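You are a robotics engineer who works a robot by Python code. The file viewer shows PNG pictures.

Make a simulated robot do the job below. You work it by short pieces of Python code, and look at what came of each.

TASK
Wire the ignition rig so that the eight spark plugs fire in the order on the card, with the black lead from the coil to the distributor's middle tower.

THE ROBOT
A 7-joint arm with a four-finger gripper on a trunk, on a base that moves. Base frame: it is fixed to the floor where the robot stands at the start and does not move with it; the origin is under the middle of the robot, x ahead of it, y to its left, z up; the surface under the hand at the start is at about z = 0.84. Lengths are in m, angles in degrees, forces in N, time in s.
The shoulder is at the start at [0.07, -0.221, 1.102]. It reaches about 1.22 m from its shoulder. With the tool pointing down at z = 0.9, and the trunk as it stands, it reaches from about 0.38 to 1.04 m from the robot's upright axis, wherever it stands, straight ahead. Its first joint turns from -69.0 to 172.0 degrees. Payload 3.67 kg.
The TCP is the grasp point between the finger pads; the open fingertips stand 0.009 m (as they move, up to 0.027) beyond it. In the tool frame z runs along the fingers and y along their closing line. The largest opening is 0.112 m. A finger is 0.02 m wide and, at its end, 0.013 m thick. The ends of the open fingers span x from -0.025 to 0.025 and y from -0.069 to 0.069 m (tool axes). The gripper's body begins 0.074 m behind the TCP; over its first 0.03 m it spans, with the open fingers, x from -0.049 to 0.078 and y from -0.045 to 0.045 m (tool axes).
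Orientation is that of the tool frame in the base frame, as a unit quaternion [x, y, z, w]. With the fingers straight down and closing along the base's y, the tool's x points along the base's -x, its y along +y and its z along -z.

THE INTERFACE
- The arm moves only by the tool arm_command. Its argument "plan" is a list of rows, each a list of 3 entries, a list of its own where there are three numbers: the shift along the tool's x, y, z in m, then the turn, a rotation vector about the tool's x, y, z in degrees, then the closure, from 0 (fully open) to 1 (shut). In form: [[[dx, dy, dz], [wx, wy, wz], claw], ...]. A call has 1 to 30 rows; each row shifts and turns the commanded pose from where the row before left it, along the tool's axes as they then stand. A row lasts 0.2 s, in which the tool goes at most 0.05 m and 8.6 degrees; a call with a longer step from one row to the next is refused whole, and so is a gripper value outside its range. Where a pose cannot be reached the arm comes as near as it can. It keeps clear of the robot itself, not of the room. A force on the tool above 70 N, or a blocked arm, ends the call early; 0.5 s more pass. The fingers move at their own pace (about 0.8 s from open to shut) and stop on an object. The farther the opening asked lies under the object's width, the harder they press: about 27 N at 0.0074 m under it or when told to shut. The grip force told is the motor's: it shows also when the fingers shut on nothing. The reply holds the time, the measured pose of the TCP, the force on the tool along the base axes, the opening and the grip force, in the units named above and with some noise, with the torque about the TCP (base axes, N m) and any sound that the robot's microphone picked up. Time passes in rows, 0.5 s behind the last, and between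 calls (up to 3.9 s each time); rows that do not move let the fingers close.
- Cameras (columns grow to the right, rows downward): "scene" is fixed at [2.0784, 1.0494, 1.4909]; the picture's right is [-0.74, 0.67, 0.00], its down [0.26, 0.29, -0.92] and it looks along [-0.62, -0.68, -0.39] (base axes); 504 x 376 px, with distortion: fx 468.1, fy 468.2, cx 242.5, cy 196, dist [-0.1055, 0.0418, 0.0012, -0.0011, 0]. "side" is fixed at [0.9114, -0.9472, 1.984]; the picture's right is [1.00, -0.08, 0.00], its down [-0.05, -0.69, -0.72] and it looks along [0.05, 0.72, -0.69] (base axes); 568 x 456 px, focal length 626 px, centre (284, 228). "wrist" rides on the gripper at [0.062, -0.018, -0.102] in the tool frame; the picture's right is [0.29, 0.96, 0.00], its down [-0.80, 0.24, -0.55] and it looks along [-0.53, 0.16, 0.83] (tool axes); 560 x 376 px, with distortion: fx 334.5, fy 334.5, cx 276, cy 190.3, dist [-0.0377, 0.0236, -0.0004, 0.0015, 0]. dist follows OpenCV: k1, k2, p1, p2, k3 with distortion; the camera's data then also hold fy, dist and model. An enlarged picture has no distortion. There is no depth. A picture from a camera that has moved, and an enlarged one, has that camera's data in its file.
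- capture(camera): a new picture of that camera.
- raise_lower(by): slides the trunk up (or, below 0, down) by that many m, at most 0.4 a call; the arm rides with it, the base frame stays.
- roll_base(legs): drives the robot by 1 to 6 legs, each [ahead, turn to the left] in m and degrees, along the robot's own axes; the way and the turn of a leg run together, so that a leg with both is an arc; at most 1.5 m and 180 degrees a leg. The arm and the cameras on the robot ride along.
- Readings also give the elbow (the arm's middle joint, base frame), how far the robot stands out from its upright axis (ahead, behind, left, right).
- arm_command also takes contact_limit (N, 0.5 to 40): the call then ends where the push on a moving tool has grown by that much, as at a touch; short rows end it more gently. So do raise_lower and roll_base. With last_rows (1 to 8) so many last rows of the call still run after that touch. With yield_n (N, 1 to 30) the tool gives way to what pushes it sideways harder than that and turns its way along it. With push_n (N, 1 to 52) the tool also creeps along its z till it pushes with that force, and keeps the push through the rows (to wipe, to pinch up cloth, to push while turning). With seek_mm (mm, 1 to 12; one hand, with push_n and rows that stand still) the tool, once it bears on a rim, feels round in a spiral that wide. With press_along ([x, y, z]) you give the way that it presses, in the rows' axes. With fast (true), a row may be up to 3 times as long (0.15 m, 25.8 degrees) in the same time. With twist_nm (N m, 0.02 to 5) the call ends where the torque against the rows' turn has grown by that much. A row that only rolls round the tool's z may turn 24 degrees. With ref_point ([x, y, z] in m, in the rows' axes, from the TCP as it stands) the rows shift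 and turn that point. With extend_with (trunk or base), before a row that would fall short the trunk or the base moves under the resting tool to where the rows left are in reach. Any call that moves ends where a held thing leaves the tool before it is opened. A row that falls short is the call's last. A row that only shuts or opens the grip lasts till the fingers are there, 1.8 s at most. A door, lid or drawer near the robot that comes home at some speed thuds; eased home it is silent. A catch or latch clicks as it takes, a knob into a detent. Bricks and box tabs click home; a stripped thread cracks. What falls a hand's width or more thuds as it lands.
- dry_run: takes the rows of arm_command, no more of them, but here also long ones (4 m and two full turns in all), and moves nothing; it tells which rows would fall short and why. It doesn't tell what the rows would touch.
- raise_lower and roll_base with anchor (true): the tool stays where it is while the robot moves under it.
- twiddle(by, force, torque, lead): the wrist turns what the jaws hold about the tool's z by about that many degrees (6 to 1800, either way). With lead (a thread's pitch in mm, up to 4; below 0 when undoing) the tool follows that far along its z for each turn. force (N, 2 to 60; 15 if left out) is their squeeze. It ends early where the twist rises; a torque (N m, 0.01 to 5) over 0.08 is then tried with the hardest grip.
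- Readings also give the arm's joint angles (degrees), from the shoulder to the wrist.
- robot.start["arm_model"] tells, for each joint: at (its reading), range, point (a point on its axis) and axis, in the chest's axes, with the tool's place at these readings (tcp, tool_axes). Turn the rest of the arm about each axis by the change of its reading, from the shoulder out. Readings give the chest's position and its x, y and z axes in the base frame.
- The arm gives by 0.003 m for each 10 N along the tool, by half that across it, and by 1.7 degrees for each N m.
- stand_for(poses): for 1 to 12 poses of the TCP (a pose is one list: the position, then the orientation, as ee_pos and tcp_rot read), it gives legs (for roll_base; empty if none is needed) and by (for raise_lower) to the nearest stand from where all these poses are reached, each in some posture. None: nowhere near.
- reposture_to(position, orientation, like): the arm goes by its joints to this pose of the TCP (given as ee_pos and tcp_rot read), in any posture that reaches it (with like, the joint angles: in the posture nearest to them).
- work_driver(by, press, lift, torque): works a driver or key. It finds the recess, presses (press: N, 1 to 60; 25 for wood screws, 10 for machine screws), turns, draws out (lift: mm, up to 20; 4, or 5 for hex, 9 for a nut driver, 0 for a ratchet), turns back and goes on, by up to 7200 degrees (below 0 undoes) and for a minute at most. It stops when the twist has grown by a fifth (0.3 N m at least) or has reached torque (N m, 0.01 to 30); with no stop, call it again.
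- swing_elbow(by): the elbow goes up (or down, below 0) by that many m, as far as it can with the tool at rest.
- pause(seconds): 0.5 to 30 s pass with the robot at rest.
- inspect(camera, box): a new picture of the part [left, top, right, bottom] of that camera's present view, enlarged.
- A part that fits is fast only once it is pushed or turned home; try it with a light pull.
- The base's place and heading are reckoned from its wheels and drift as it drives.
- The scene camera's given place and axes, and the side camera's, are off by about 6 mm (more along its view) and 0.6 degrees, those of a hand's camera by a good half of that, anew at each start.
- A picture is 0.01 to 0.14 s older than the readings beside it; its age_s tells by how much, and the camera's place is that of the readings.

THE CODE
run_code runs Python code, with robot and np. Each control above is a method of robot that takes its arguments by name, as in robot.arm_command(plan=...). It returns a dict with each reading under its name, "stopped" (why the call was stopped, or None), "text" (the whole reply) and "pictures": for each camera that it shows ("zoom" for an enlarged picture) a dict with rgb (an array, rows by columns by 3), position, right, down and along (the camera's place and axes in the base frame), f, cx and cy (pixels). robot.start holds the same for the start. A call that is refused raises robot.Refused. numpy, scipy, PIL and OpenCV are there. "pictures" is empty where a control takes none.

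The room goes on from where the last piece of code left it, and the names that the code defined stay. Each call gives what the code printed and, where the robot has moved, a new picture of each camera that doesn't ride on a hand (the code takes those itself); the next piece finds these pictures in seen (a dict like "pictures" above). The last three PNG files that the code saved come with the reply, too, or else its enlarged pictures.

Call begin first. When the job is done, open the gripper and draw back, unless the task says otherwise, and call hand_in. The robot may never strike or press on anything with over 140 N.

Request:
begin()

```text
The code runs in /workdir/runs/start0.
t: 0.0
ee_pos: [0.6325, -0.0696, 1.1886]
tcp_rot: [0.001, 1.0, -0.001, 0.0]
ft_force: [-0.4, 0.0, -0.1]
wrist_torque: [0.0, 0.0, 0.02]
opening: 0.1121
grip_force: 0.1
joint angles: [168.0, -0.7, 16.9, 106.3, -3.2, -62.1, 18.2]
elbow: [0.2108, -0.2041, 1.6034]
trunk travel left (down, up): [-0.55, 0.29]
robot x, y, heading: [0.0018, 0.0042, -0.0]
stands out: [0.694, 0.28, 0.3, 0.3]
chest position: [0.0002, -0.0004, 1.1018]
chest axes: [[1.0, 0.0, -0.0001], [0.0, 1.0, 0.0002], [0.0001, -0.0002, 1.0]]
at 0 s; pictures: scene, side
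```

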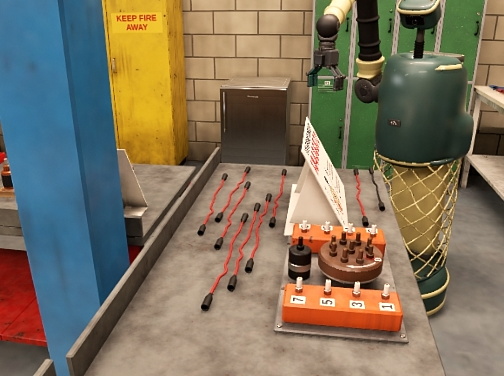

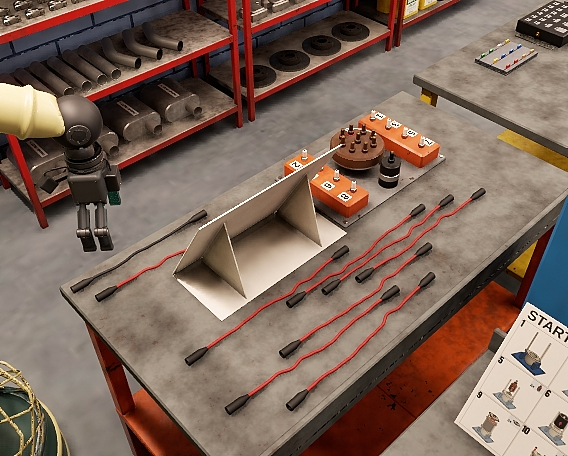

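```python
import cv2, json
from PIL import Image
print(robot.start.keys())
print(robot.start['arm_model'])
print(robot.start['text'])
for k,p in robot.start['pictures'].items(): print(k,{a:b for a,b in p.items() if a!='rgb'})
def save(p,name,s=1):
    im=p['rgb'] if isinstance(p,dict) else p
    im=Image.fromarray(np.asarray(im).astype(np.uint8))
    if s!=1: im=im.resize((int(im.width*s),int(im.height*s)),Image.LANCZOS)
    im.save(name)
r=robot.inspect(camera='scene',box=[260,100,420,350]); print(r['pictures'].keys(), r['pictures']['zoom']['rgb'].shape); save(r['pictures']['zoom'],'a.png')
r=robot.inspect(camera='side',box=[270,90,460,230]); save(r['pictures']['zoom'],'b.png')
r=robot.capture(camera='wrist'); save(r['pictures']['wrist'],'c.png',2)
print({a:b for a,b in r['pictures']['wrist'].items() if a!='rgb'})
```

```text
dict_keys(['stopped', 'text', 't', 'ee_pos', 'tcp_rot', 'ft_force', 'wrist_torque', 'opening', 'grip_force', 'joint angles', 'elbow', 'trunk travel left (down, up)', 'robot x, y, heading', 'stands out', 'chest position', 'chest axes', 'pictures', 'arm_model'])
{'at': [168.0, -0.67, 16.9, 106.25, -3.22, -62.1, 18.19], 'range': [[-66.0, 170.0], [-23.0, 147.0], [-147.0, 147.0], [2.0, 144.0], [-164.0, 164.0], [-115.0, 115.0], [-172.0, 172.0]], 'point': [[0.0699, -0.1359, 0.0001], [0.0699, -0.2212, 0.0001], [0.1023, -0.2194, 0.1527], [0.2121, -0.2044, 0.5014], [0.358, -0.1587, 0.4618], [0.632, -0.0687, 0.309], [0.632, -0.0687, 0.254]], 'axis': [[0.0, -1.0, 0.0002], [0.9782, 0.0, -0.2078], [0.2078, 0.0119, 0.9781], [-0.2867, 0.9567, 0.0493], [0.8397, 0.2757, -0.4679], [0.3121, -0.95, 0.0003], [0.0002, -0.0002, -1.0]], 'slides': [False, False, False, False, False, False, False], 'tcp': [0.6321, -0.0688, 0.0875], 'tool_axes': [[-1.0, 0.0001, -0.0002], [0.0001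, 1.0, -0.0002], [0.0002, -0.0002, -1.0]]}
t: 0.0
ee_pos: [0.6325, -0.0696, 1.1886]
tcp_rot: [0.001, 1.0, -0.001, 0.0]
ft_force: [-0.4, 0.0, -0.1]
wrist_torque: [0.0, 0.0, 0.02]
opening: 0.1121
grip_force: 0.1
joint angles: [168.0, -0.7, 16.9, 106.3, -3.2, -62.1, 18.2]
elbow: [0.2108, -0.2041, 1.6034]
trunk travel left (down, up): [-0.55, 0.29]
robot x, y, heading: [0.0018, 0.0042, -0.0]
stands out: [0.694, 0.28, 0.3, 0.3]
chest position: [0.0002, -0.0004, 1.1018]
chest axes: [[1.0, 0.0, -0.0001], [0.0, 1.0, 0.0002], [0.0001, -0.0002, 1.0]]
scene {'position': array([2.0784, 1.0494, 1.4909]), 'right': array([-0.7404,  0.6722,  0.    ]), 'down': array([ 0.2603,  0.2868, -0.922 ]), 'along': array([-0.6197, -0.6826, -0.3873]), 'f': 468.1, 'cx': 242.5, 'cy': 196.0, 'fy': 468.2, 'dist': array([-0.1055,  0.0418,  0.0012, -0.0011,  0.    ]), 'model': 'radial', 'age_s': 0.089}
wrist {'position': array([ 0.57  , -0.0891,  1.2929]), 'right': array([-2.875e-01,  9.577e-01, -5.000e-04]), 'down': array([0.797 , 0.2396, 0.5545]), 'along': array([ 0.5312,  0.159 , -0.8322]), 'f': 334.5, 'cx': 276.0, 'cy': 190.3, 'fy': 334.5, 'dist': array([-0.0377,  0.0236, -0.0004,  0.0015,  0.    ]), 'model': 'radial', 'age_s': 0.046}
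side {'position': array([ 0.9114, -0.9472,  1.984 ]), 'right': array([ 0.9971, -0.076 ,  0.    ]), 'down': array([-0.0525, -0.6886, -0.7232]), 'along': array([ 0.0549,  0.7211, -0.6906]), 'f': 626.4, 'cx': 284.0, 'cy': 228.0, 'age_s': 0.097}
dict_keys(['zoom']) (376, 504, 3)
{'position': array([ 0.57  , -0.0891,  1.2929]), 'right': array([-2.875e-01,  9.577e-01, -5.000e-04]), 'down': array([0.797 , 0.2396, 0.5545]), 'along': array([ 0.5312,  0.159 , -0.8322]), 'f': 334.5, 'cx': 276.0, 'cy': 190.3, 'fy': 334.5, 'dist': array([-0.0377,  0.0236, -0.0004,  0.0015,  0.    ]), 'model': 'radial', 'age_s': 0.046}
at 0 s; pictures: a.png, b.png, c.png
```

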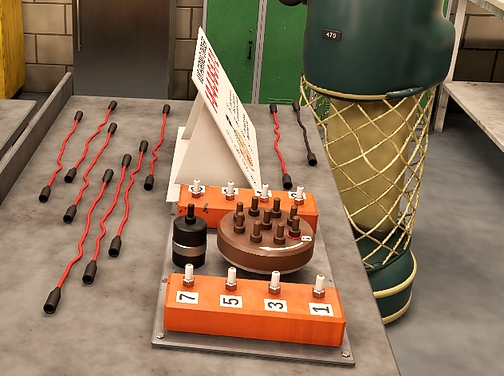

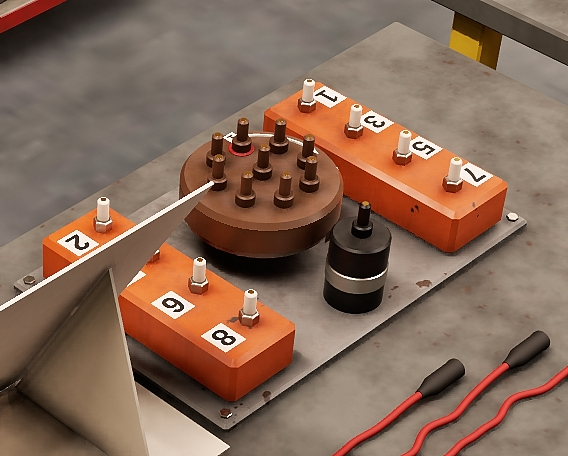

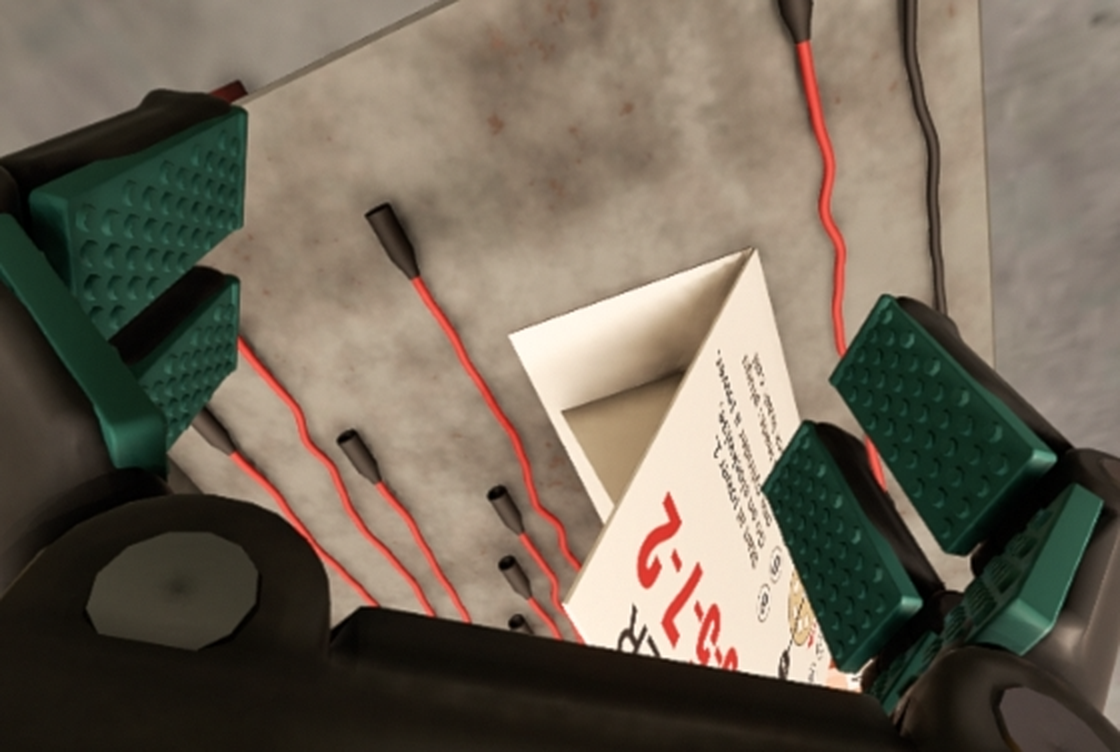

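```python
from scipy.spatial.transform import Rotation as Rot
np.set_printoptions(precision=4,suppress=True,linewidth=160)
def ray(p,u,v):
    K=np.array([[p['f'],0,p['cx']],[0,p.get('fy',p['f']),p['cy']],[0,0,1.]])
    d=p.get('dist',None)
    if d is not None:
        x,y=cv2.undistortPoints(np.array([[[u,v]]],float),K,np.array(d,float))[0,0]
    else:
        x,y=(u-p['cx'])/p['f'],(v-p['cy'])/p.get('fy',p['f'])
    w=x*np.array(p['right'])+y*np.array(p['down'])+np.array(p['along'])
    return np.array(p['position'],float),w/np.linalg.norm(w)
def onz(p,u,v,z):
    o,w=ray(p,u,v); return o+w*(z-o[2])/w[2]
def proj(p,X):
    X=np.atleast_2d(np.array(X,float))-np.array(p['position'])
    c=np.stack([X@np.array(p['right']),X@np.array(p['down']),X@np.array(p['along'])],1)
    K=np.array([[p['f'],0,p['cx']],[0,p.get('fy',p['f']),p['cy']],[0,0,1.]])
    d=p.get('dist',None)
    uv,_=cv2.projectPoints(c,np.zeros(3),np.zeros(3),K,np.array(d,float) if d is not None else np.zeros(5))
    return uv[:,0]
def tri(rays):
    A=np.zeros((3,3));b=np.zeros(3)
    for o,w in rays:
        M=np.eye(3)-np.outer(w,w);A+=M;b+=M@o
    X=np.linalg.solve(A,b)
    return X,[float(np.linalg.norm(np.cross(X-o,w))) for o,w in rays]
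S0=robot.start['pictures']['side'];C0=robot.start['pictures']['scene']
for n,uv in dict(c1=(61,288),c2=(404,91),e=(562,200),e2=(245,455),r1=(341,236),r2=(446,158)).items(): print(n,onz(S0,*uv,0.84))
for n,uv in dict(b1=(75,288),b2=(205,213),r1=(97,297),r2=(187,362),r2b=(346,249),r3=(227,411),r3b=(398,288),r4=(288,408),r4b=(433,275),r5=(281,355),r5b=(430,244),r6=(288,305),r6b=(424,206),r7=(323,292),r7b=(452,196),r8=(357,280),r8b=(484,190),card1=(174,275),card2=(221,320),card3=(346,233)).items(): print(n,onz(S0,*uv,0.845))
zs=robot.inspect(camera='side',box=[270,90,460,230])['pictures']['zoom']
zc=robot.inspect(camera='scene',box=[260,100,420,350])['pictures']['zoom']
print({a:b for a,b in zs.items() if a!='rgb'})
for n,a,b in [('p1',(309,81),(321,277)),('p7',(457,159),(189,266)),('p8',(250,291),(196,181)),('p2',(103,199),(298,187)),('coil',(365,203),(190,205)),('cardtop',(213,183),(200,26))]:
    print(n,tri([ray(zs,*a),ray(zc,*b)]))
save(S0,'a.png',2);save(C0,'b.png',2)
```

```text
c1 [0.4521 0.0799 0.84  ]
c2 [1.4645 0.8945 0.84  ]
e [1.7799 0.3009 0.84  ]
e2 [ 0.8799 -0.3753  0.84  ]
r1 [1.1484 0.2059 0.84  ]
r2 [1.5092 0.5131 0.84  ]
b1 [0.4875 0.0728 0.845 ]
b2 [0.7937 0.3168 0.845 ]
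r1 [0.5439 0.0405 0.845 ]
r2 [ 0.7622 -0.1582  0.845 ]
r2b [1.1533 0.153  0.845 ]
r3 [ 0.8468 -0.2818  0.845 ]
r3b [1.2582 0.0141 0.845 ]
r4 [ 0.9699 -0.2845  0.845 ]
r4b [1.352  0.0488 0.845 ]
r5 [ 0.9651 -0.1556  0.845 ]
r5b [1.3707 0.1544 0.845 ]
r6 [ 0.9915 -0.0179  0.845 ]
r6b [1.3901 0.2998 0.845 ]
r7 [1.0777 0.0153 0.845 ]
r7b [1.4777 0.3351 0.845 ]
r8 [1.1644 0.0468 0.845 ]
r8b [1.5744 0.3536 0.845 ]
card1 [0.7216 0.0969 0.845 ]
card2 [ 0.8355 -0.0501  0.845 ]
card3 [1.1619 0.211  0.845 ]
{'position': array([ 0.9114, -0.9472,  1.984 ]), 'right': array([ 0.9971, -0.076 ,  0.    ]), 'down': array([-0.0525, -0.6886, -0.7232]), 'along': array([ 0.0549,  0.7211, -0.6906]), 'f': 1872.7, 'cx': 41.9, 'cy': 431.3, 'age_s': 0.097}
p1 (array([1.2994, 0.6408, 0.9372]), [0.00463521802429615, 0.004635218024295885])
p7 (array([1.4158, 0.4956, 0.9373]), [0.004398243643829873, 0.004398243643830297])
p8 (array([1.1888, 0.3145, 0.9361]), [0.003166472325378706, 0.0031664723253787197])
p2 (array([1.0735, 0.4568, 0.9375]), [0.0027702685981109234, 0.002770268598110977])
coil (array([1.3056, 0.4006, 0.9614]), [0.0033042495229198532, 0.0033042495229200133])
cardtop (array([1.1032, 0.1986, 1.1725]), [0.03570640824990828, 0.035706408249908304])
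at 0 s; pictures: a.png, b.png
```

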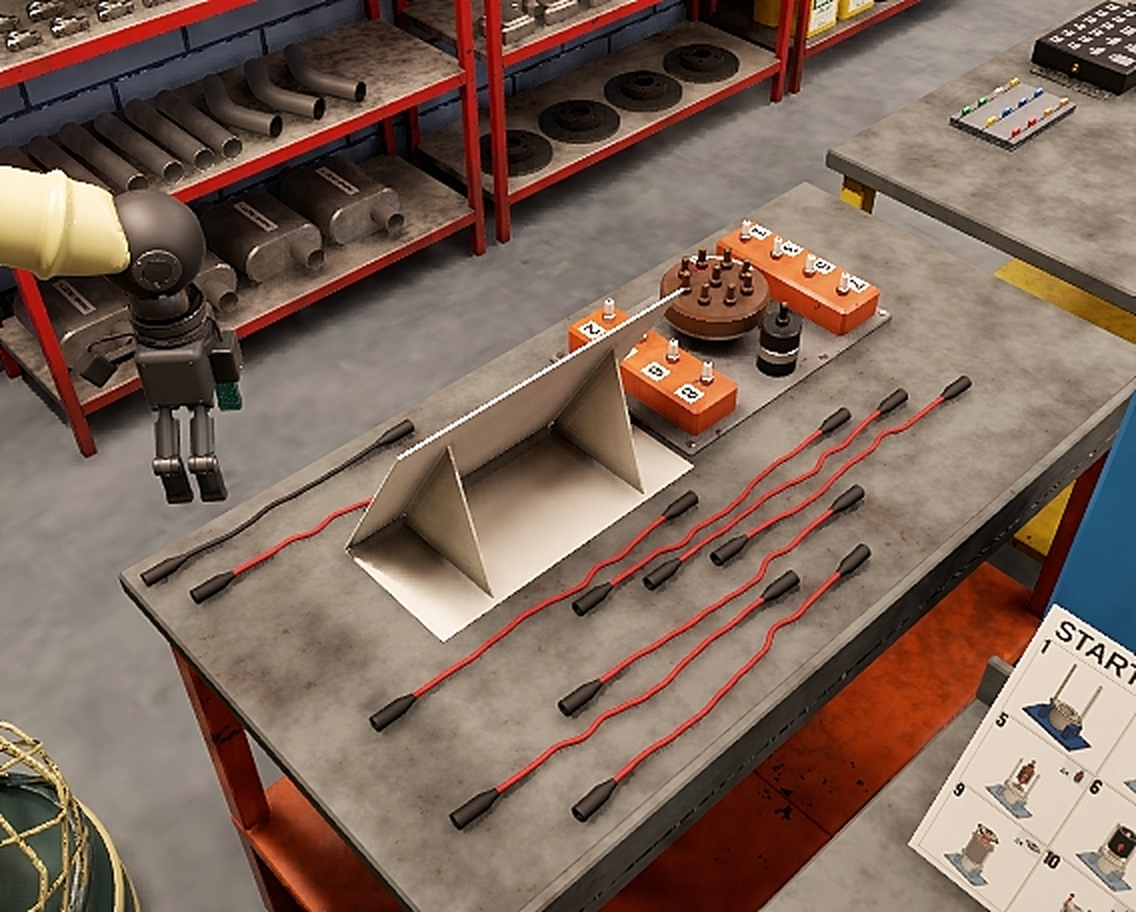

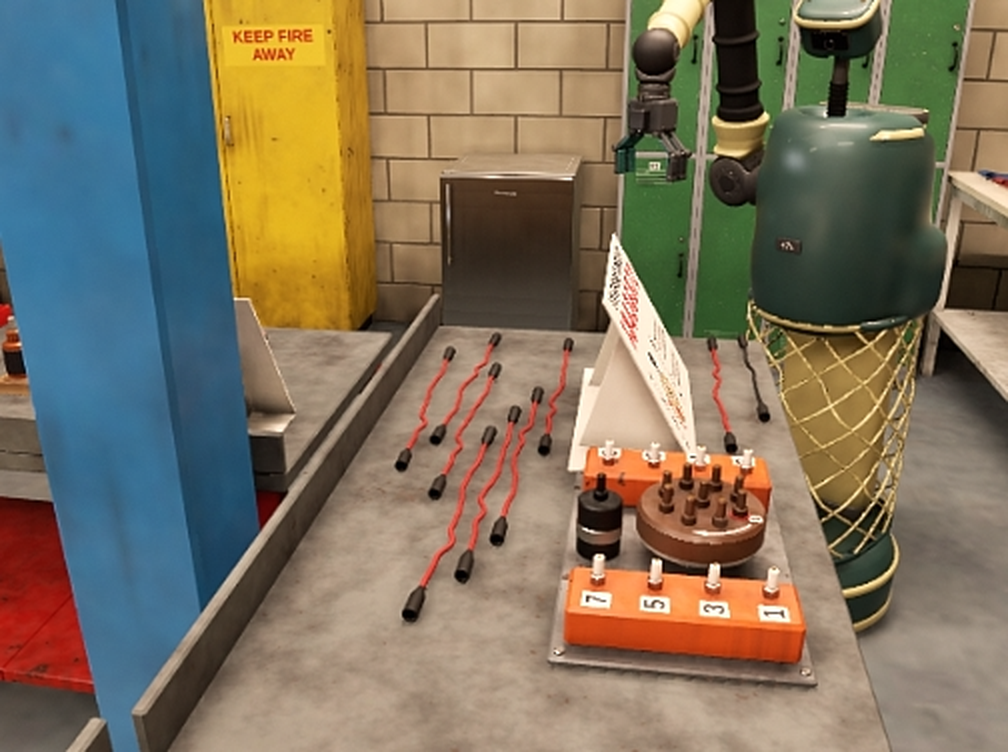

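```python
O=np.array([0.452,0.080,0]);th=np.arctan2(0.8945-0.0799,1.4645-0.4521);print(np.degrees(th))
A=np.array([np.cos(th),np.sin(th),0]);D=np.array([np.sin(th),-np.cos(th),0]);Z=np.array([0,0,1.])
def tob(X): X=np.array(X)-O; return np.array([X@A,X@D,X[2]])
for uv in [(45,227),(240,127),(252,121),(389,50),(398,46)]: print(uv,tob(onz(S0,*uv,0)))
print(tob(onz(S0,414,76,0.84)), tob(onz(S0,568,148,0.84)))
print(tob([0,0,0]))
for uv in [(465,187)]: print(uv,tob(onz(C0,*uv,0)))
print(robot.dry_run(plan=[[[0.15,0,0],[0,0,0],0]])['text'])
```

```text
38.82094446218802
(45, 227) [ 0.3395 -1.183   0.    ]
(240, 127) [ 1.5107 -1.1815 -0.    ]
(252, 121) [ 1.5973 -1.1802  0.    ]
(389, 50) [ 2.7869 -1.1849  0.    ]
(398, 46) [ 2.8722 -1.1794  0.    ]
[ 1.4037 -0.039   0.84  ] [1.4079 0.55   0.84  ]
[-0.4023 -0.221   0.    ]
(465, 187) [-2.1431 -1.0968  0.    ]
every row is in reach
at 0 s; pictures: scene, side
```

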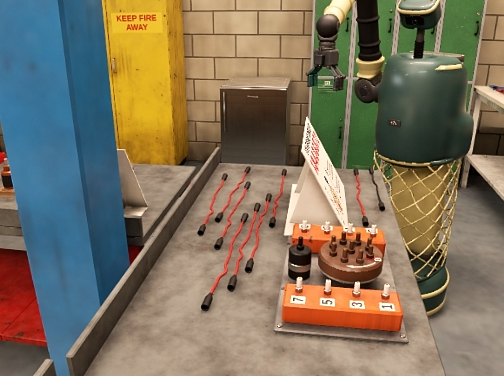

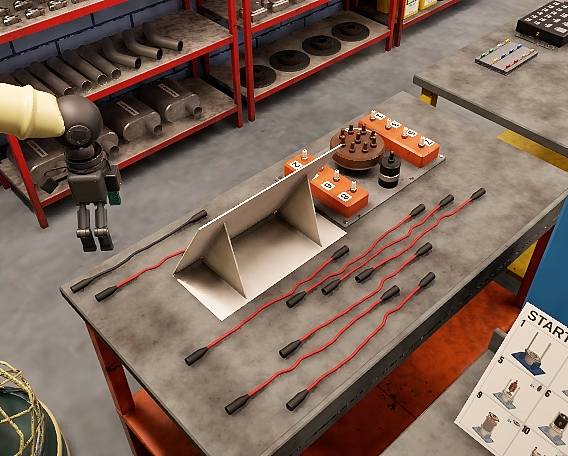

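```python
print(tob(tri([ray(S0,199,229),ray(C0,307,117)])[0]))
r=robot.raise_lower(by=0.08);print(r['ee_pos'])
r=robot.roll_base(legs=[[0,74],[0.5,0],[0,-35.2],[0.62,0]]);print(r['text'])
print(tob([*r['robot x, y, heading'][:2],0]))
```

```text
[0.2171 0.2952 1.1045]
[0.6335, -0.0689, 1.2689]
t: 12.5
ee_pos: [1.1722, 1.227, 1.2696]
tcp_rot: [-0.334, 0.943, 0.0, 0.001]
ft_force: [-1.2, -0.2, 0.3]
wrist_torque: [-0.02, -0.02, 0.01]
opening: 0.1121
grip_force: 0.2
joint angles: [168.0, -0.7, 16.9, 106.3, -3.2, -62.1, 18.2]
elbow: [0.9336, 0.8592, 1.684]
trunk travel left (down, up): [-0.63, 0.21]
robot x, y, heading: [0.6329, 0.8804, 39.0]
stands out: [0.693, 0.28, 0.3, 0.3]
chest position: [0.6355, 0.8823, 1.1826]
chest axes: [[0.7773, 0.6291, 0.0008], [-0.6291, 0.7773, 0.0002], [-0.0005, -0.0007, 1.0]]
[ 0.6427 -0.5102  0.    ]
at 13 s; pictures: scene, side
```

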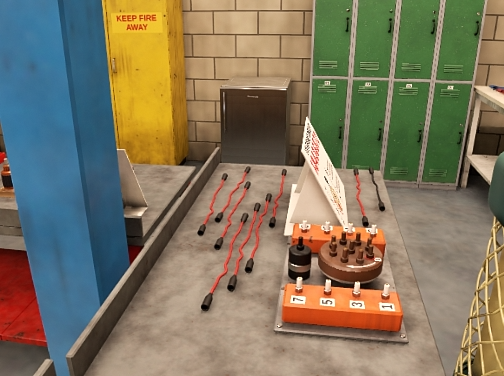

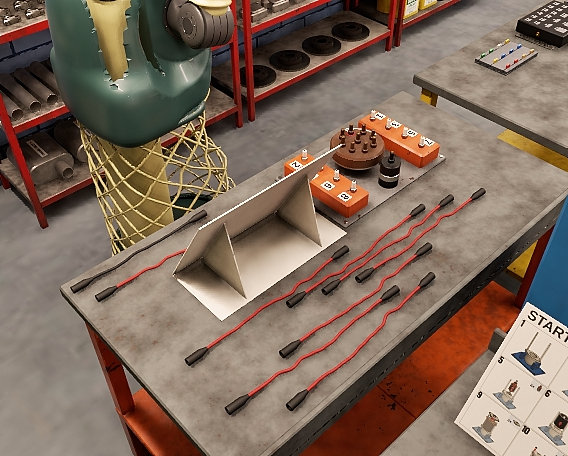

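```python
RW=np.stack([D,A,Z],1)  # bench frame: x depth, y left, z up
def toW(X): return (np.array(X,float)-O)@RW
def frW(X): return O+RW@np.array(X,float)
state={}
def upd(r):
    if 'ee_pos' in r:
        state['r']=r
    return r
def pose(r=None):
    r=r or state['r']
    return toW(r['ee_pos']), RW.T@Rot.from_quat(r['tcp_rot']).as_matrix()
def picW(p):
    q=dict(p); q['position']=toW(p['position'])
    for k in ('right','down','along'): q[k]=RW.T@np.array(p[k])
    return q
def cap(cam='wrist'):
    r=robot.capture(camera=cam); upd(r); return picW(r['pictures'][cam])
def zoom(cam,box):
    r=robot.inspect(camera=cam,box=[int(x) for x in box]); upd(r); return picW(r['pictures']['zoom'])
def brief(r=None):
    r=r or state['r']; p,R=pose(r)
    print('t',r['t'],'p',p,'z',R[:,2].round(3),'x',R[:,0].round(3),'F',(RW.T@np.array(r['ft_force'])).round(1),'open',r['opening'],'gf',r['grip_force'],'q',r['joint angles'],'stop',r['stopped'])
r=upd(robot.roll_base(legs=[[0,-90.2]]));brief();print(r['robot x, y, heading'],toW([*r['robot x, y, heading'][:2],0]))
r=robot.capture(camera='wrist');print(r.keys());print(r['text'])
w=cap();save(w,'a.png',2)
```

```text
t 16.6 p [0.1209 0.5813 1.2685] z [-0.001  0.002 -1.   ] x [-1.    -0.002  0.001] F [-0.1 -0.7  0.2] open 0.1121 gf 0.0 q [168.0, -0.6, 16.9, 106.4, -3.2, -62.0, 18.2] stop None
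[0.6349, 0.8852, -50.9] [-0.5127  0.6473  0.    ]
dict_keys(['stopped', 'text', 'taken', 'pictures'])
taken
at 17 s; pictures: scene, side, a.png
```

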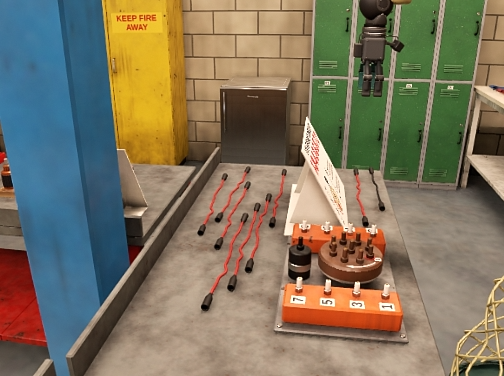

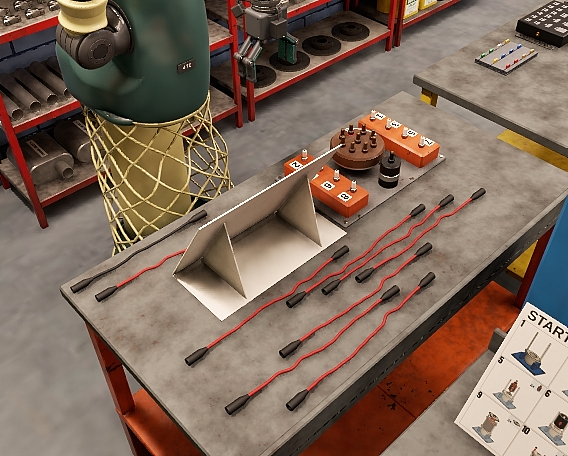

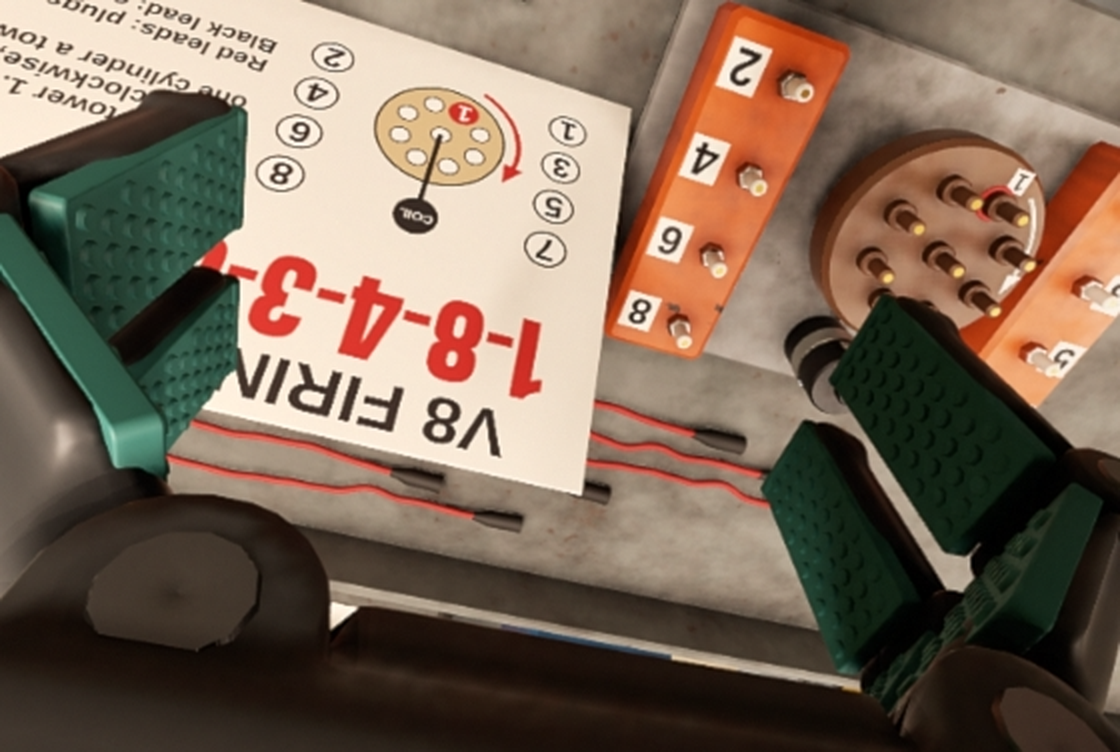

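```python
from scipy.spatial.transform import Slerp
state['claw']=0.0
def rows_to(p0,R0,p1,R1,claw,step=0.04,rstep=8.0,n=None):
    p1=np.array(p1,float)
    rv=Rot.from_matrix(R0.T@R1).as_rotvec()
    n=n or max(1,int(np.ceil(max(np.linalg.norm(p1-p0)/step,np.degrees(np.linalg.norm(rv))/rstep))))
    rows=[];R=R0.copy();dR=Rot.from_rotvec(rv/n).as_matrix()
    for i in range(n):
        rows.append([(R.T@(p1-p0)/n).tolist(),np.degrees(rv/n).tolist(),float(claw)]);R=R@dR
    return rows
def plan_path(wps,claw=None,step=0.04,rstep=8.0):
    claw=state['claw'] if claw is None else claw
    p,R=pose();rows=[]
    for (p1,R1) in wps:
        p1=p if p1 is None else np.array(p1,float);R1=R if R1 is None else R1
        rows+=rows_to(p,R,p1,R1,claw,step,rstep);p,R=p1,R1
    return rows
def run(rows,quiet=False,**kw):
    for i in range(0,len(rows),30):
        r=upd(robot.arm_command(plan=rows[i:i+30],**kw));state['claw']=rows[min(i+29,len(rows)-1)][2]
        if r['stopped']: break
    if not quiet or r['stopped']: brief()
    return r
def path(wps,claw=None,step=0.04,rstep=8.0,quiet=False,check=True,**kw):
    rows=plan_path(wps,claw,step,rstep)
    if check:
        t=robot.dry_run(plan=rows[:30])['text']
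        if 'every row is in reach' not in t: raise RuntimeError(t)
    return run(rows,quiet,**kw)
def move(p=None,R=None,**kw): return path([(p,R)],**kw)
def grip(c,n=1):
    r=upd(robot.arm_command(plan=[[[0,0,0],[0,0,0],float(c)]]*n));state['claw']=c;return r
def Rzx(z,x):
    z=np.array(z,float);z/=np.linalg.norm(z);x=np.array(x,float);x=x-z*(x@z);x/=np.linalg.norm(x);return np.stack([x,np.cross(z,x),z],1)
Rdown=Rzx([0,0,-1],[-1,0,0])
move([0.05,0.44,1.33],Rdown)
w=cap();save(w['rgb'][::-1,::-1],'a.png',2)
z=zoom('wrist',[110,0,450,228]);save(z['rgb'][::-1,::-1],'b.png',2)
```

```text
t 18.7 p [0.0514 0.4389 1.3288] z [ 0.  0. -1.] x [-1.    -0.004  0.   ] F [ 0.5  1.  -0.1] open 0.1121 gf 0.1 q [169.7, 34.3, 32.2, 113.0, -35.1, -79.3, 39.5] stop None
at 19 s; pictures: scene, side, a.png, b.png
```

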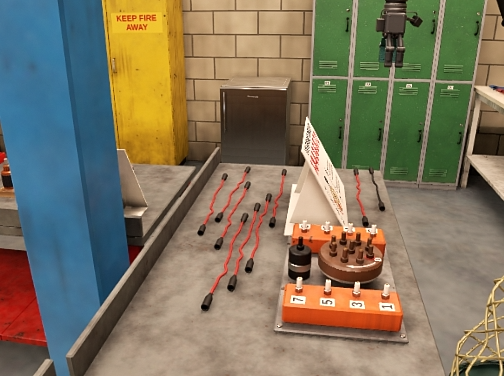

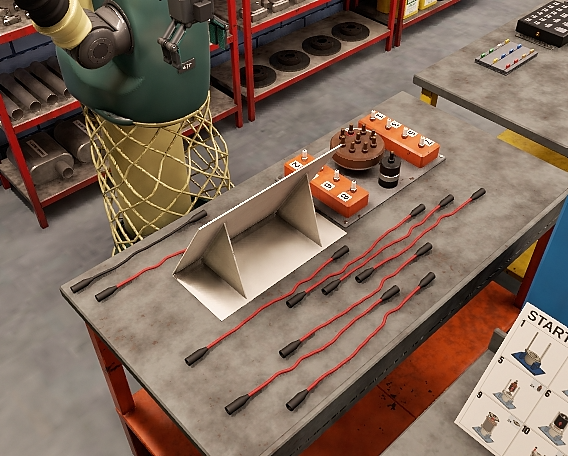

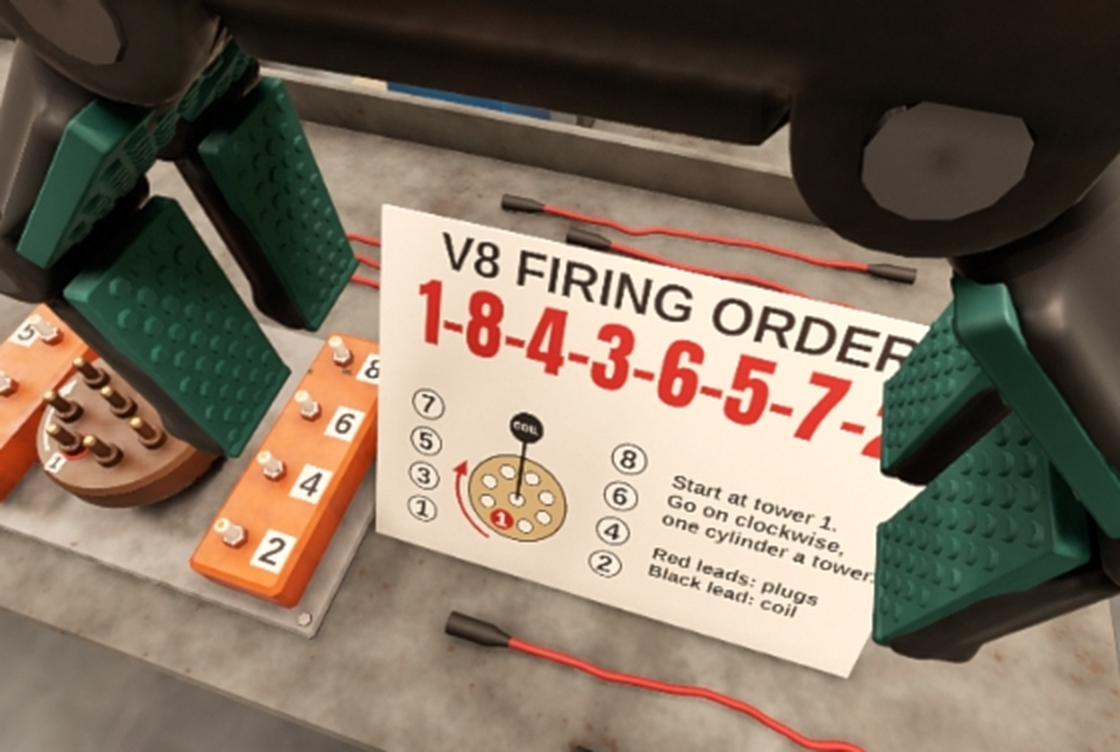

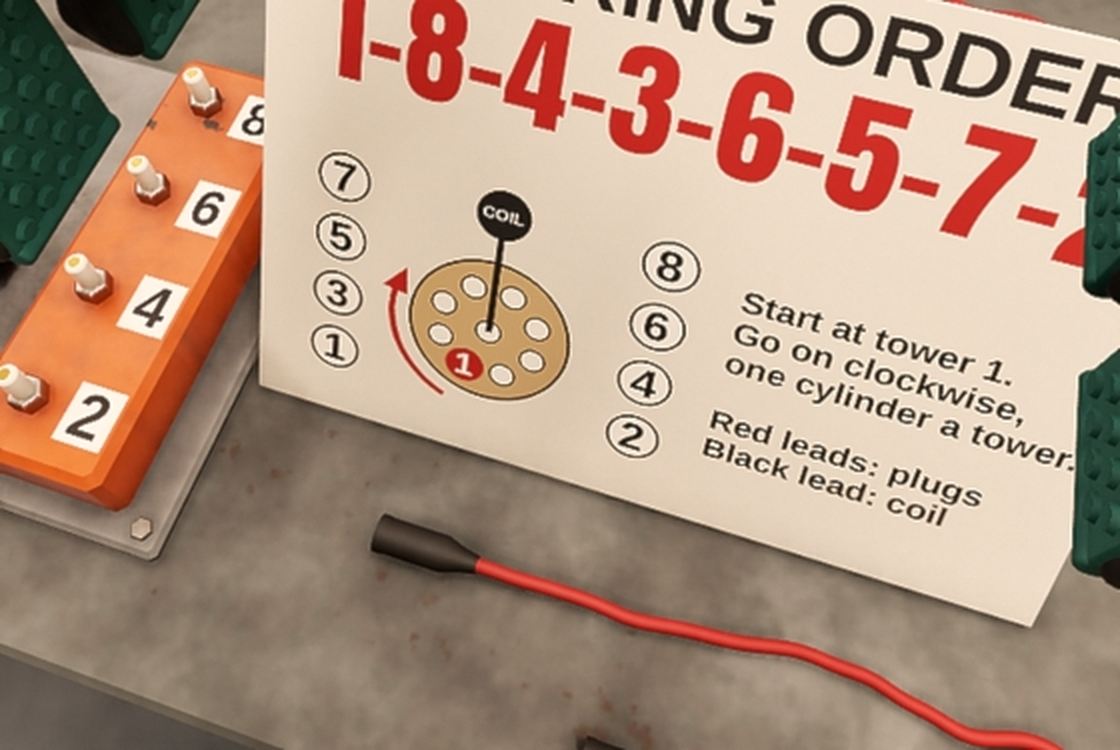

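```python
move([0.12,0.87,1.30],Rdown)
move([0.14,0.87,1.08],Rdown)
V=[]
w=cap();V.append(w);save(w,'a.png',2)
z=zoom('wrist',[170,10,400,170]);save(z,'b.png',2)
```

```text
t 21.8 p [0.1188 0.872  1.3009] z [-0.    -0.004 -1.   ] x [-1.  0.  0.] F [-0.9  0.7 -0.5] open 0.1121 gf 0.1 q [144.6, -0.3, 59.4, 84.2, -30.6, -77.8, 61.7] stop None
t 24.3 p [0.1427 0.8712 1.0802] z [-0.001 -0.003 -1.   ] x [-1.     0.     0.001] F [-0.3  1.2 -0.8] open 0.1121 gf 0.1 q [134.5, -4.1, 51.4, 93.1, -38.1, -58.6, 65.5] stop None
at 24 s; pictures: scene, side, a.png, b.png
```

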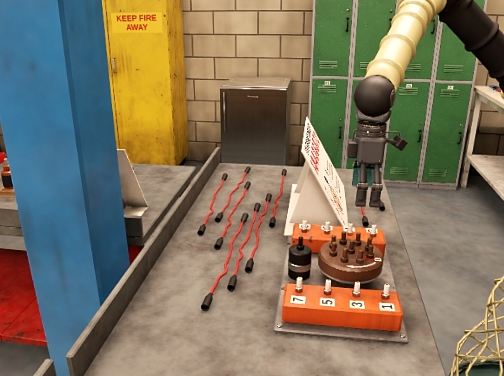

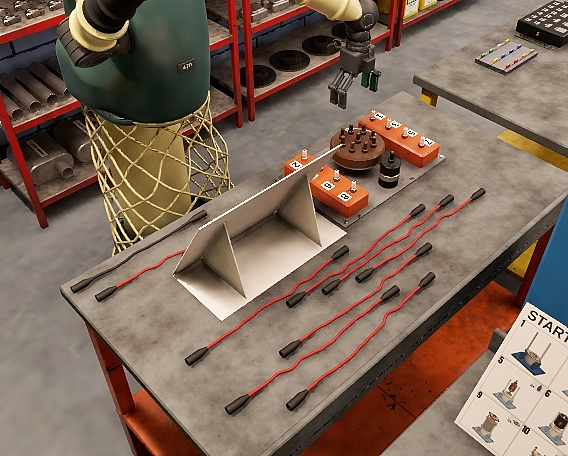

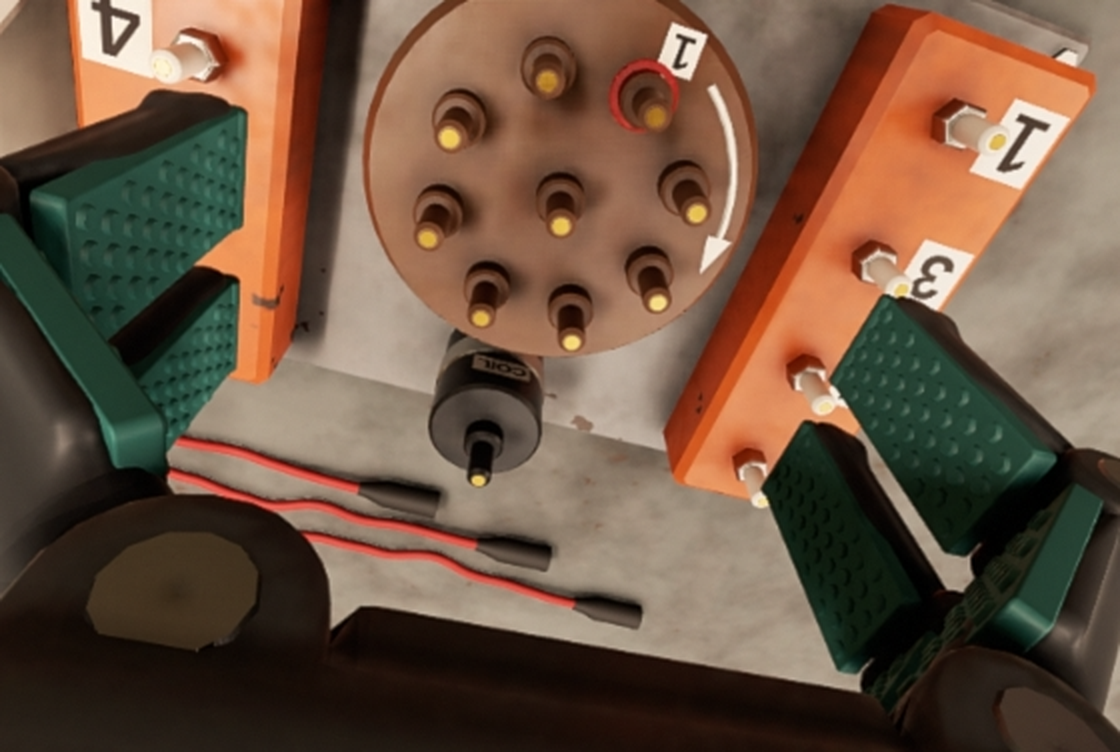

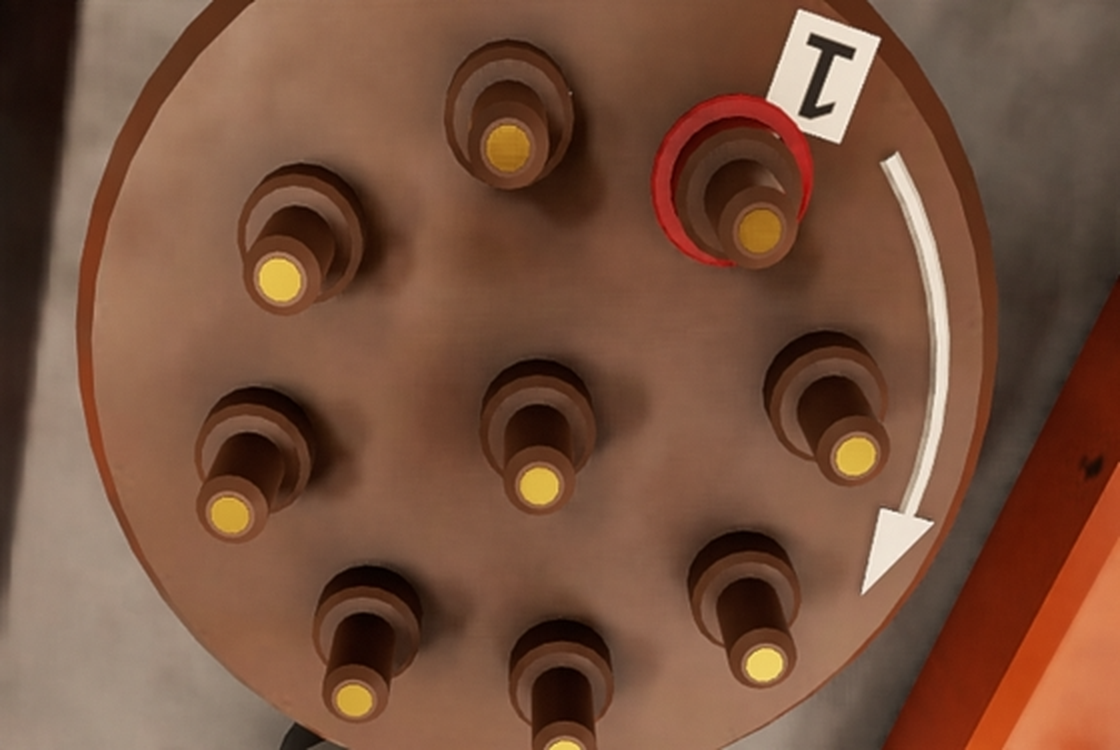

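```python
def Rz(a): return Rot.from_euler('z',a,degrees=True).as_matrix()
def Ry(a): return Rot.from_euler('y',a,degrees=True).as_matrix()
def Rx(a): return Rot.from_euler('x',a,degrees=True).as_matrix()
def shot(n=2):
    grip(state['claw'],n); w=cap(); w['tp'],w['tR']=pose(); return w
V=[]
w=shot();V.append(w)
move([0.06,0.87,1.02],Ry(-30)@Rdown)
w=shot();V.append(w);save(w['rgb'][::-1,::-1],'a.png',2)
z=zoom('wrist',[150,0,410,175]);save(z['rgb'][::-1,::-1],'b.png',2)
print({a:b for a,b in w.items() if a!='rgb'})
```

```text
t 27.3 p [0.0604 0.8707 1.0207] z [ 0.501  0.003 -0.865] x [-0.865  0.007 -0.501] F [0.1 1.3 1.4] open 0.1121 gf 0.1 q [137.8, -7.3, 56.3, 116.6, -88.7, -50.4, 118.6] stop None
{'position': array([-0.0441,  0.8495,  1.0802]), 'right': array([-0.2462,  0.9593, -0.138 ]), 'down': array([0.4127, 0.2326, 0.8807]), 'along': array([ 0.877 ,  0.1598, -0.4531]), 'f': 334.5, 'cx': 276.0, 'cy': 190.3, 'fy': 334.5, 'dist': array([-0.0377,  0.0236, -0.0004,  0.0015,  0.    ]), 'model': 'radial', 'age_s': 0.035, 'tp': array([0.0592, 0.8691, 1.0201]), 'tR': array([[-0.8658,  0.0042,  0.5003],
       [ 0.0075,  1.    ,  0.0046],
       [-0.5003,  0.0077, -0.8658]])}
at 29 s; pictures: scene, side, a.png, b.png
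```

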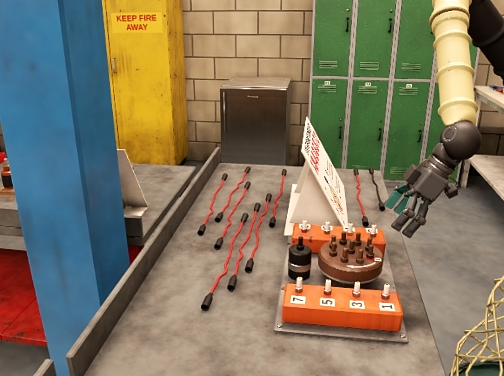

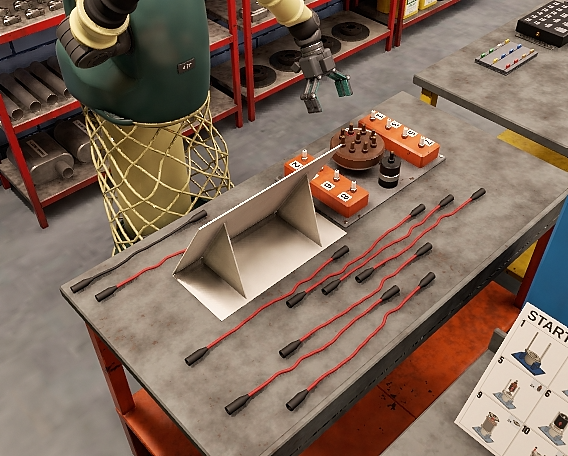

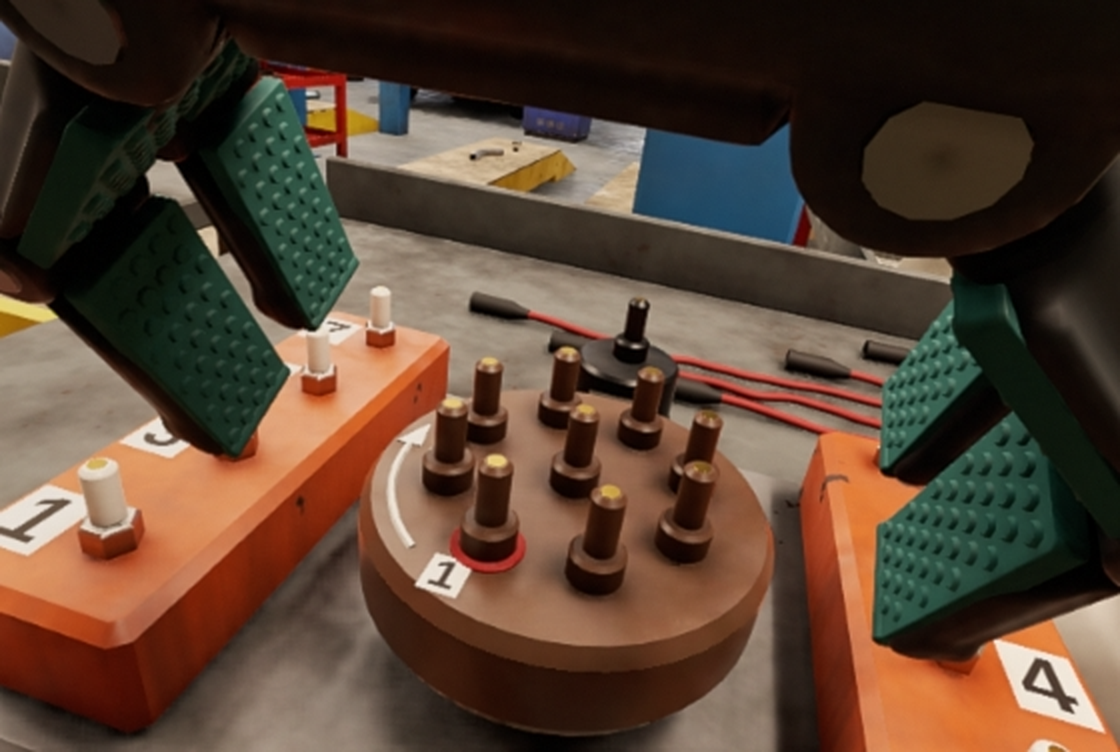

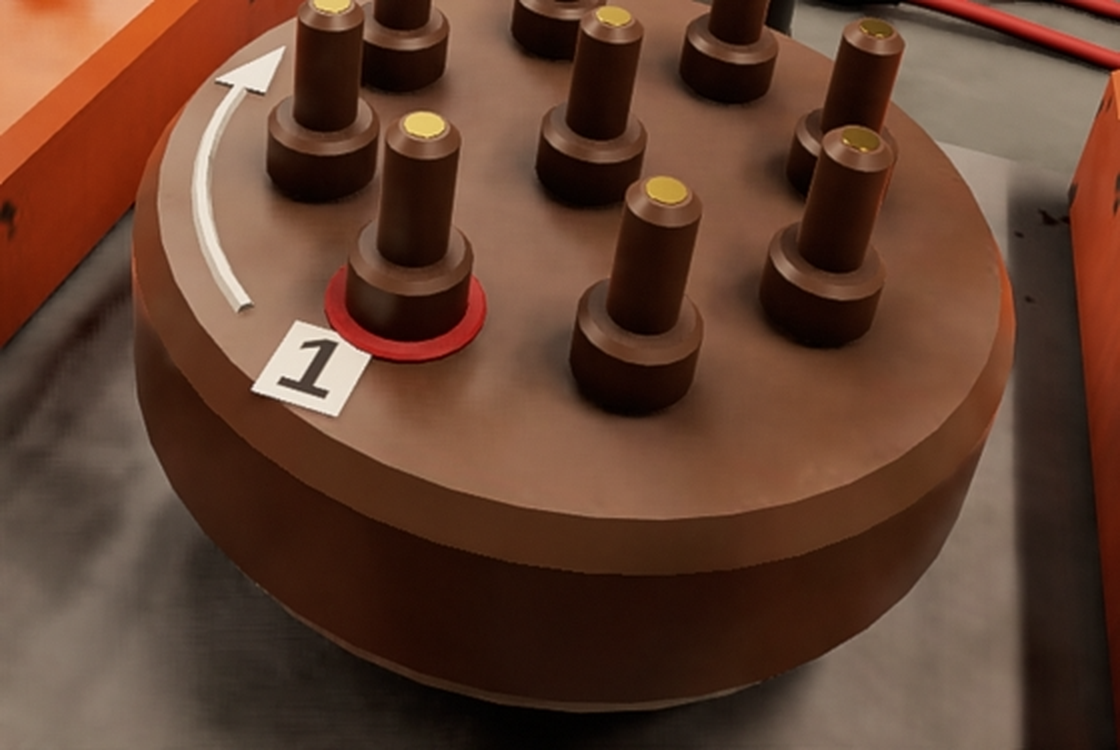

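```python
def f2(u,v): return ((u+.5)/2-.5,(v+.5)/2-.5)
def fl2(u,v): return (559-((u+.5)/2-.5),375-((v+.5)/2-.5))
a={'T1':(655,116),'T2':(696,212),'T3':(657,299),'T4':(570,340),'T5':(481,316),'T6':(428,237),'T7':(450,137),'T8':(547,79),'TC':(562,225),'coil':(478,479),'P1':(997,142),'P5':(825,406)}
b={'T1':(496,461),'T2':(452,403),'T3':(489,362),'T4':(567,352),'T5':(651,372),'T6':(708,414),'T7':(701,468),'T8':(610,492),'TC':(585,409),'coil':(639,301),'P1':(96,465),'P5':(317,331)}
P={}
for k in a:
    X,e=tri([ray(V[0],*f2(*a[k])),ray(V[1],*fl2(*b[k]))]);P[k]=X;print(k,X,np.round(e,4))
for k in a:
    d=P[k]-P['TC'];print(k,np.linalg.norm(d[:2]).round(4),np.degrees(np.arctan2(d[1],d[0])).round(1))
# tower 1 dims
def onplane(p,u,v,X0,n):
    o,w=ray(p,u,v);return o+w*((np.array(X0)-o)@n)/(w@n)
def fz(u,v): return (559-((u+.5)/2-.5),375-((v+.5)/2-.5))
n=np.array([1,0.1,0])
for uv in [(424,125),(386,150),(461,155),(380,243),(449,249),(349,262),(472,272),(347,305),(468,312)]:
    print(uv,onplane(z,*fz(*uv),P['T1'],n)-P['T1'])
AM=robot.start['arm_model']
q0=np.array(AM['at']);JP=np.array(AM['point']);JA=np.array(AM['axis']);JA/=np.linalg.norm(JA,axis=1)[:,None];QR=np.array(AM['range'])
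T0=np.array(AM['tcp']);TA=np.array(AM['tool_axes']).T
def rod(a,t):
    K=np.array([[0,-a[2],a[1]],[a[2],0,-a[0]],[-a[1],a[0],0]]);return np.eye(3)+np.sin(t)*K+(1-np.cos(t))*K@K
def fk(q,full=False):
    R=np.eye(3);t=np.zeros(3);pts=[];axs=[]
    for i in range(7):
        pts.append(R@JP[i]+t);axs.append(R@JA[i])
        Ri=rod(JA[i],np.radians(q[i]-q0[i]));t=t+R@(JP[i]-Ri@JP[i]);R=R@Ri
    if full: return R@T0+t,R@TA,np.array(pts),np.array(axs)
    return R@T0+t,R@TA
def chest(r=None):
    r=r or state['r'];return toW(r['chest position']),RW.T@np.array(r['chest axes']).T
cp,cR=chest();p,R=fk(state['r']['joint angles']);print(cp,cp+cR@p,pose()[0]);print(cR@R-pose()[1])
```

```text
T1 [0.1178 0.8954 0.9605] [0.0007 0.0007]
T2 [0.1431 0.9205 0.9605] [0.0008 0.0008]
T3 [0.1778 0.9198 0.9608] [0.0008 0.0008]
T4 [0.2041 0.8947 0.9601] [0.001 0.001]
T5 [0.2037 0.8591 0.9604] [0.0007 0.0007]
T6 [0.1781 0.8342 0.9615] [0.0008 0.0008]
T7 [0.1429 0.8342 0.9604] [0.0006 0.0006]
T8 [0.1172 0.8595 0.9609] [0.0008 0.0008]
TC [0.1608 0.8775 0.9609] [0.0005 0.0005]
coil [0.2842 0.8766 0.9597] [0.0006 0.0006]
P1 [0.094  1.0225 0.9347] [0.0004 0.0004]
P5 [0.2185 1.0223 0.9331] [0. 0.]
T1 0.0466 157.4
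T2 0.0465 112.4
T3 0.0456 68.1
T4 0.0466 21.6
T5 0.0467 -23.2
T6 0.0467 -68.2
T7 0.0468 -112.4
T8 0.0472 -157.5
TC 0.0 0.0
coil 0.1235 -0.4
P1 0.1596 114.7
P5 0.1558 68.3
(424, 125) [-0.0001  0.0009  0.0006]
(386, 150) [-0.0006  0.0061 -0.0051]
(461, 155) [ 0.0005 -0.0049 -0.0033]
(380, 243) [-0.0006  0.0056 -0.0224]
(449, 249) [ 0.0005 -0.0049 -0.0207]
(349, 262) [-0.001   0.0101 -0.0273]
(472, 272) [ 0.0009 -0.0088 -0.0241]
(347, 305) [-0.001   0.0099 -0.0358]
(468, 312) [ 0.0009 -0.009  -0.032 ]
[-0.5096  0.6471  1.1821] [0.0598 0.8684 1.0209] [0.0592 0.8691 1.0201]
[[ 0.0005 -0.0023  0.001 ]
 [-0.0027  0.0001 -0.    ]
 [-0.001  -0.0014  0.0005]]
at 29 s; pictures: none, as the robot has not moved
```

```python
move([0.10,0.87,1.15],Rdown,quiet=True)
move([0.38,0.93,1.10],Rdown,quiet=True)
move([0.42,0.92,0.98],Rdown)
w=shot();V.append(w);save(w['rgb'][::-1,::-1],'a.png',2)
wb=w
grip(0.8,2);brief()
w=shot();save(w['rgb'][::-1,::-1],'b.png',2)
s=zoom('scene',[200,150,340,290]);save(s,'c.png',2)
```

```text
t 33.1 p [0.4216 0.9218 0.98  ] z [ 0.001  0.003 -1.   ] x [-1.     0.    -0.001] F [-0.4  0.   0.5] open 0.1121 gf 0.0 q [98.7, -19.1, 59.4, 25.7, -56.2, -83.6, 41.1] stop None
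t 34.8 p [0.4217 0.921  0.9807] z [ 0.004  0.002 -1.   ] x [-1.     0.003 -0.004] F [ 0.1 -0.6  0. ] open 0.0226 gf 0.1 q [98.7, -19.1, 59.3, 25.7, -56.2, -83.5, 41.1] stop None
at 35 s; pictures: scene, side, a.png, b.png, c.png
```

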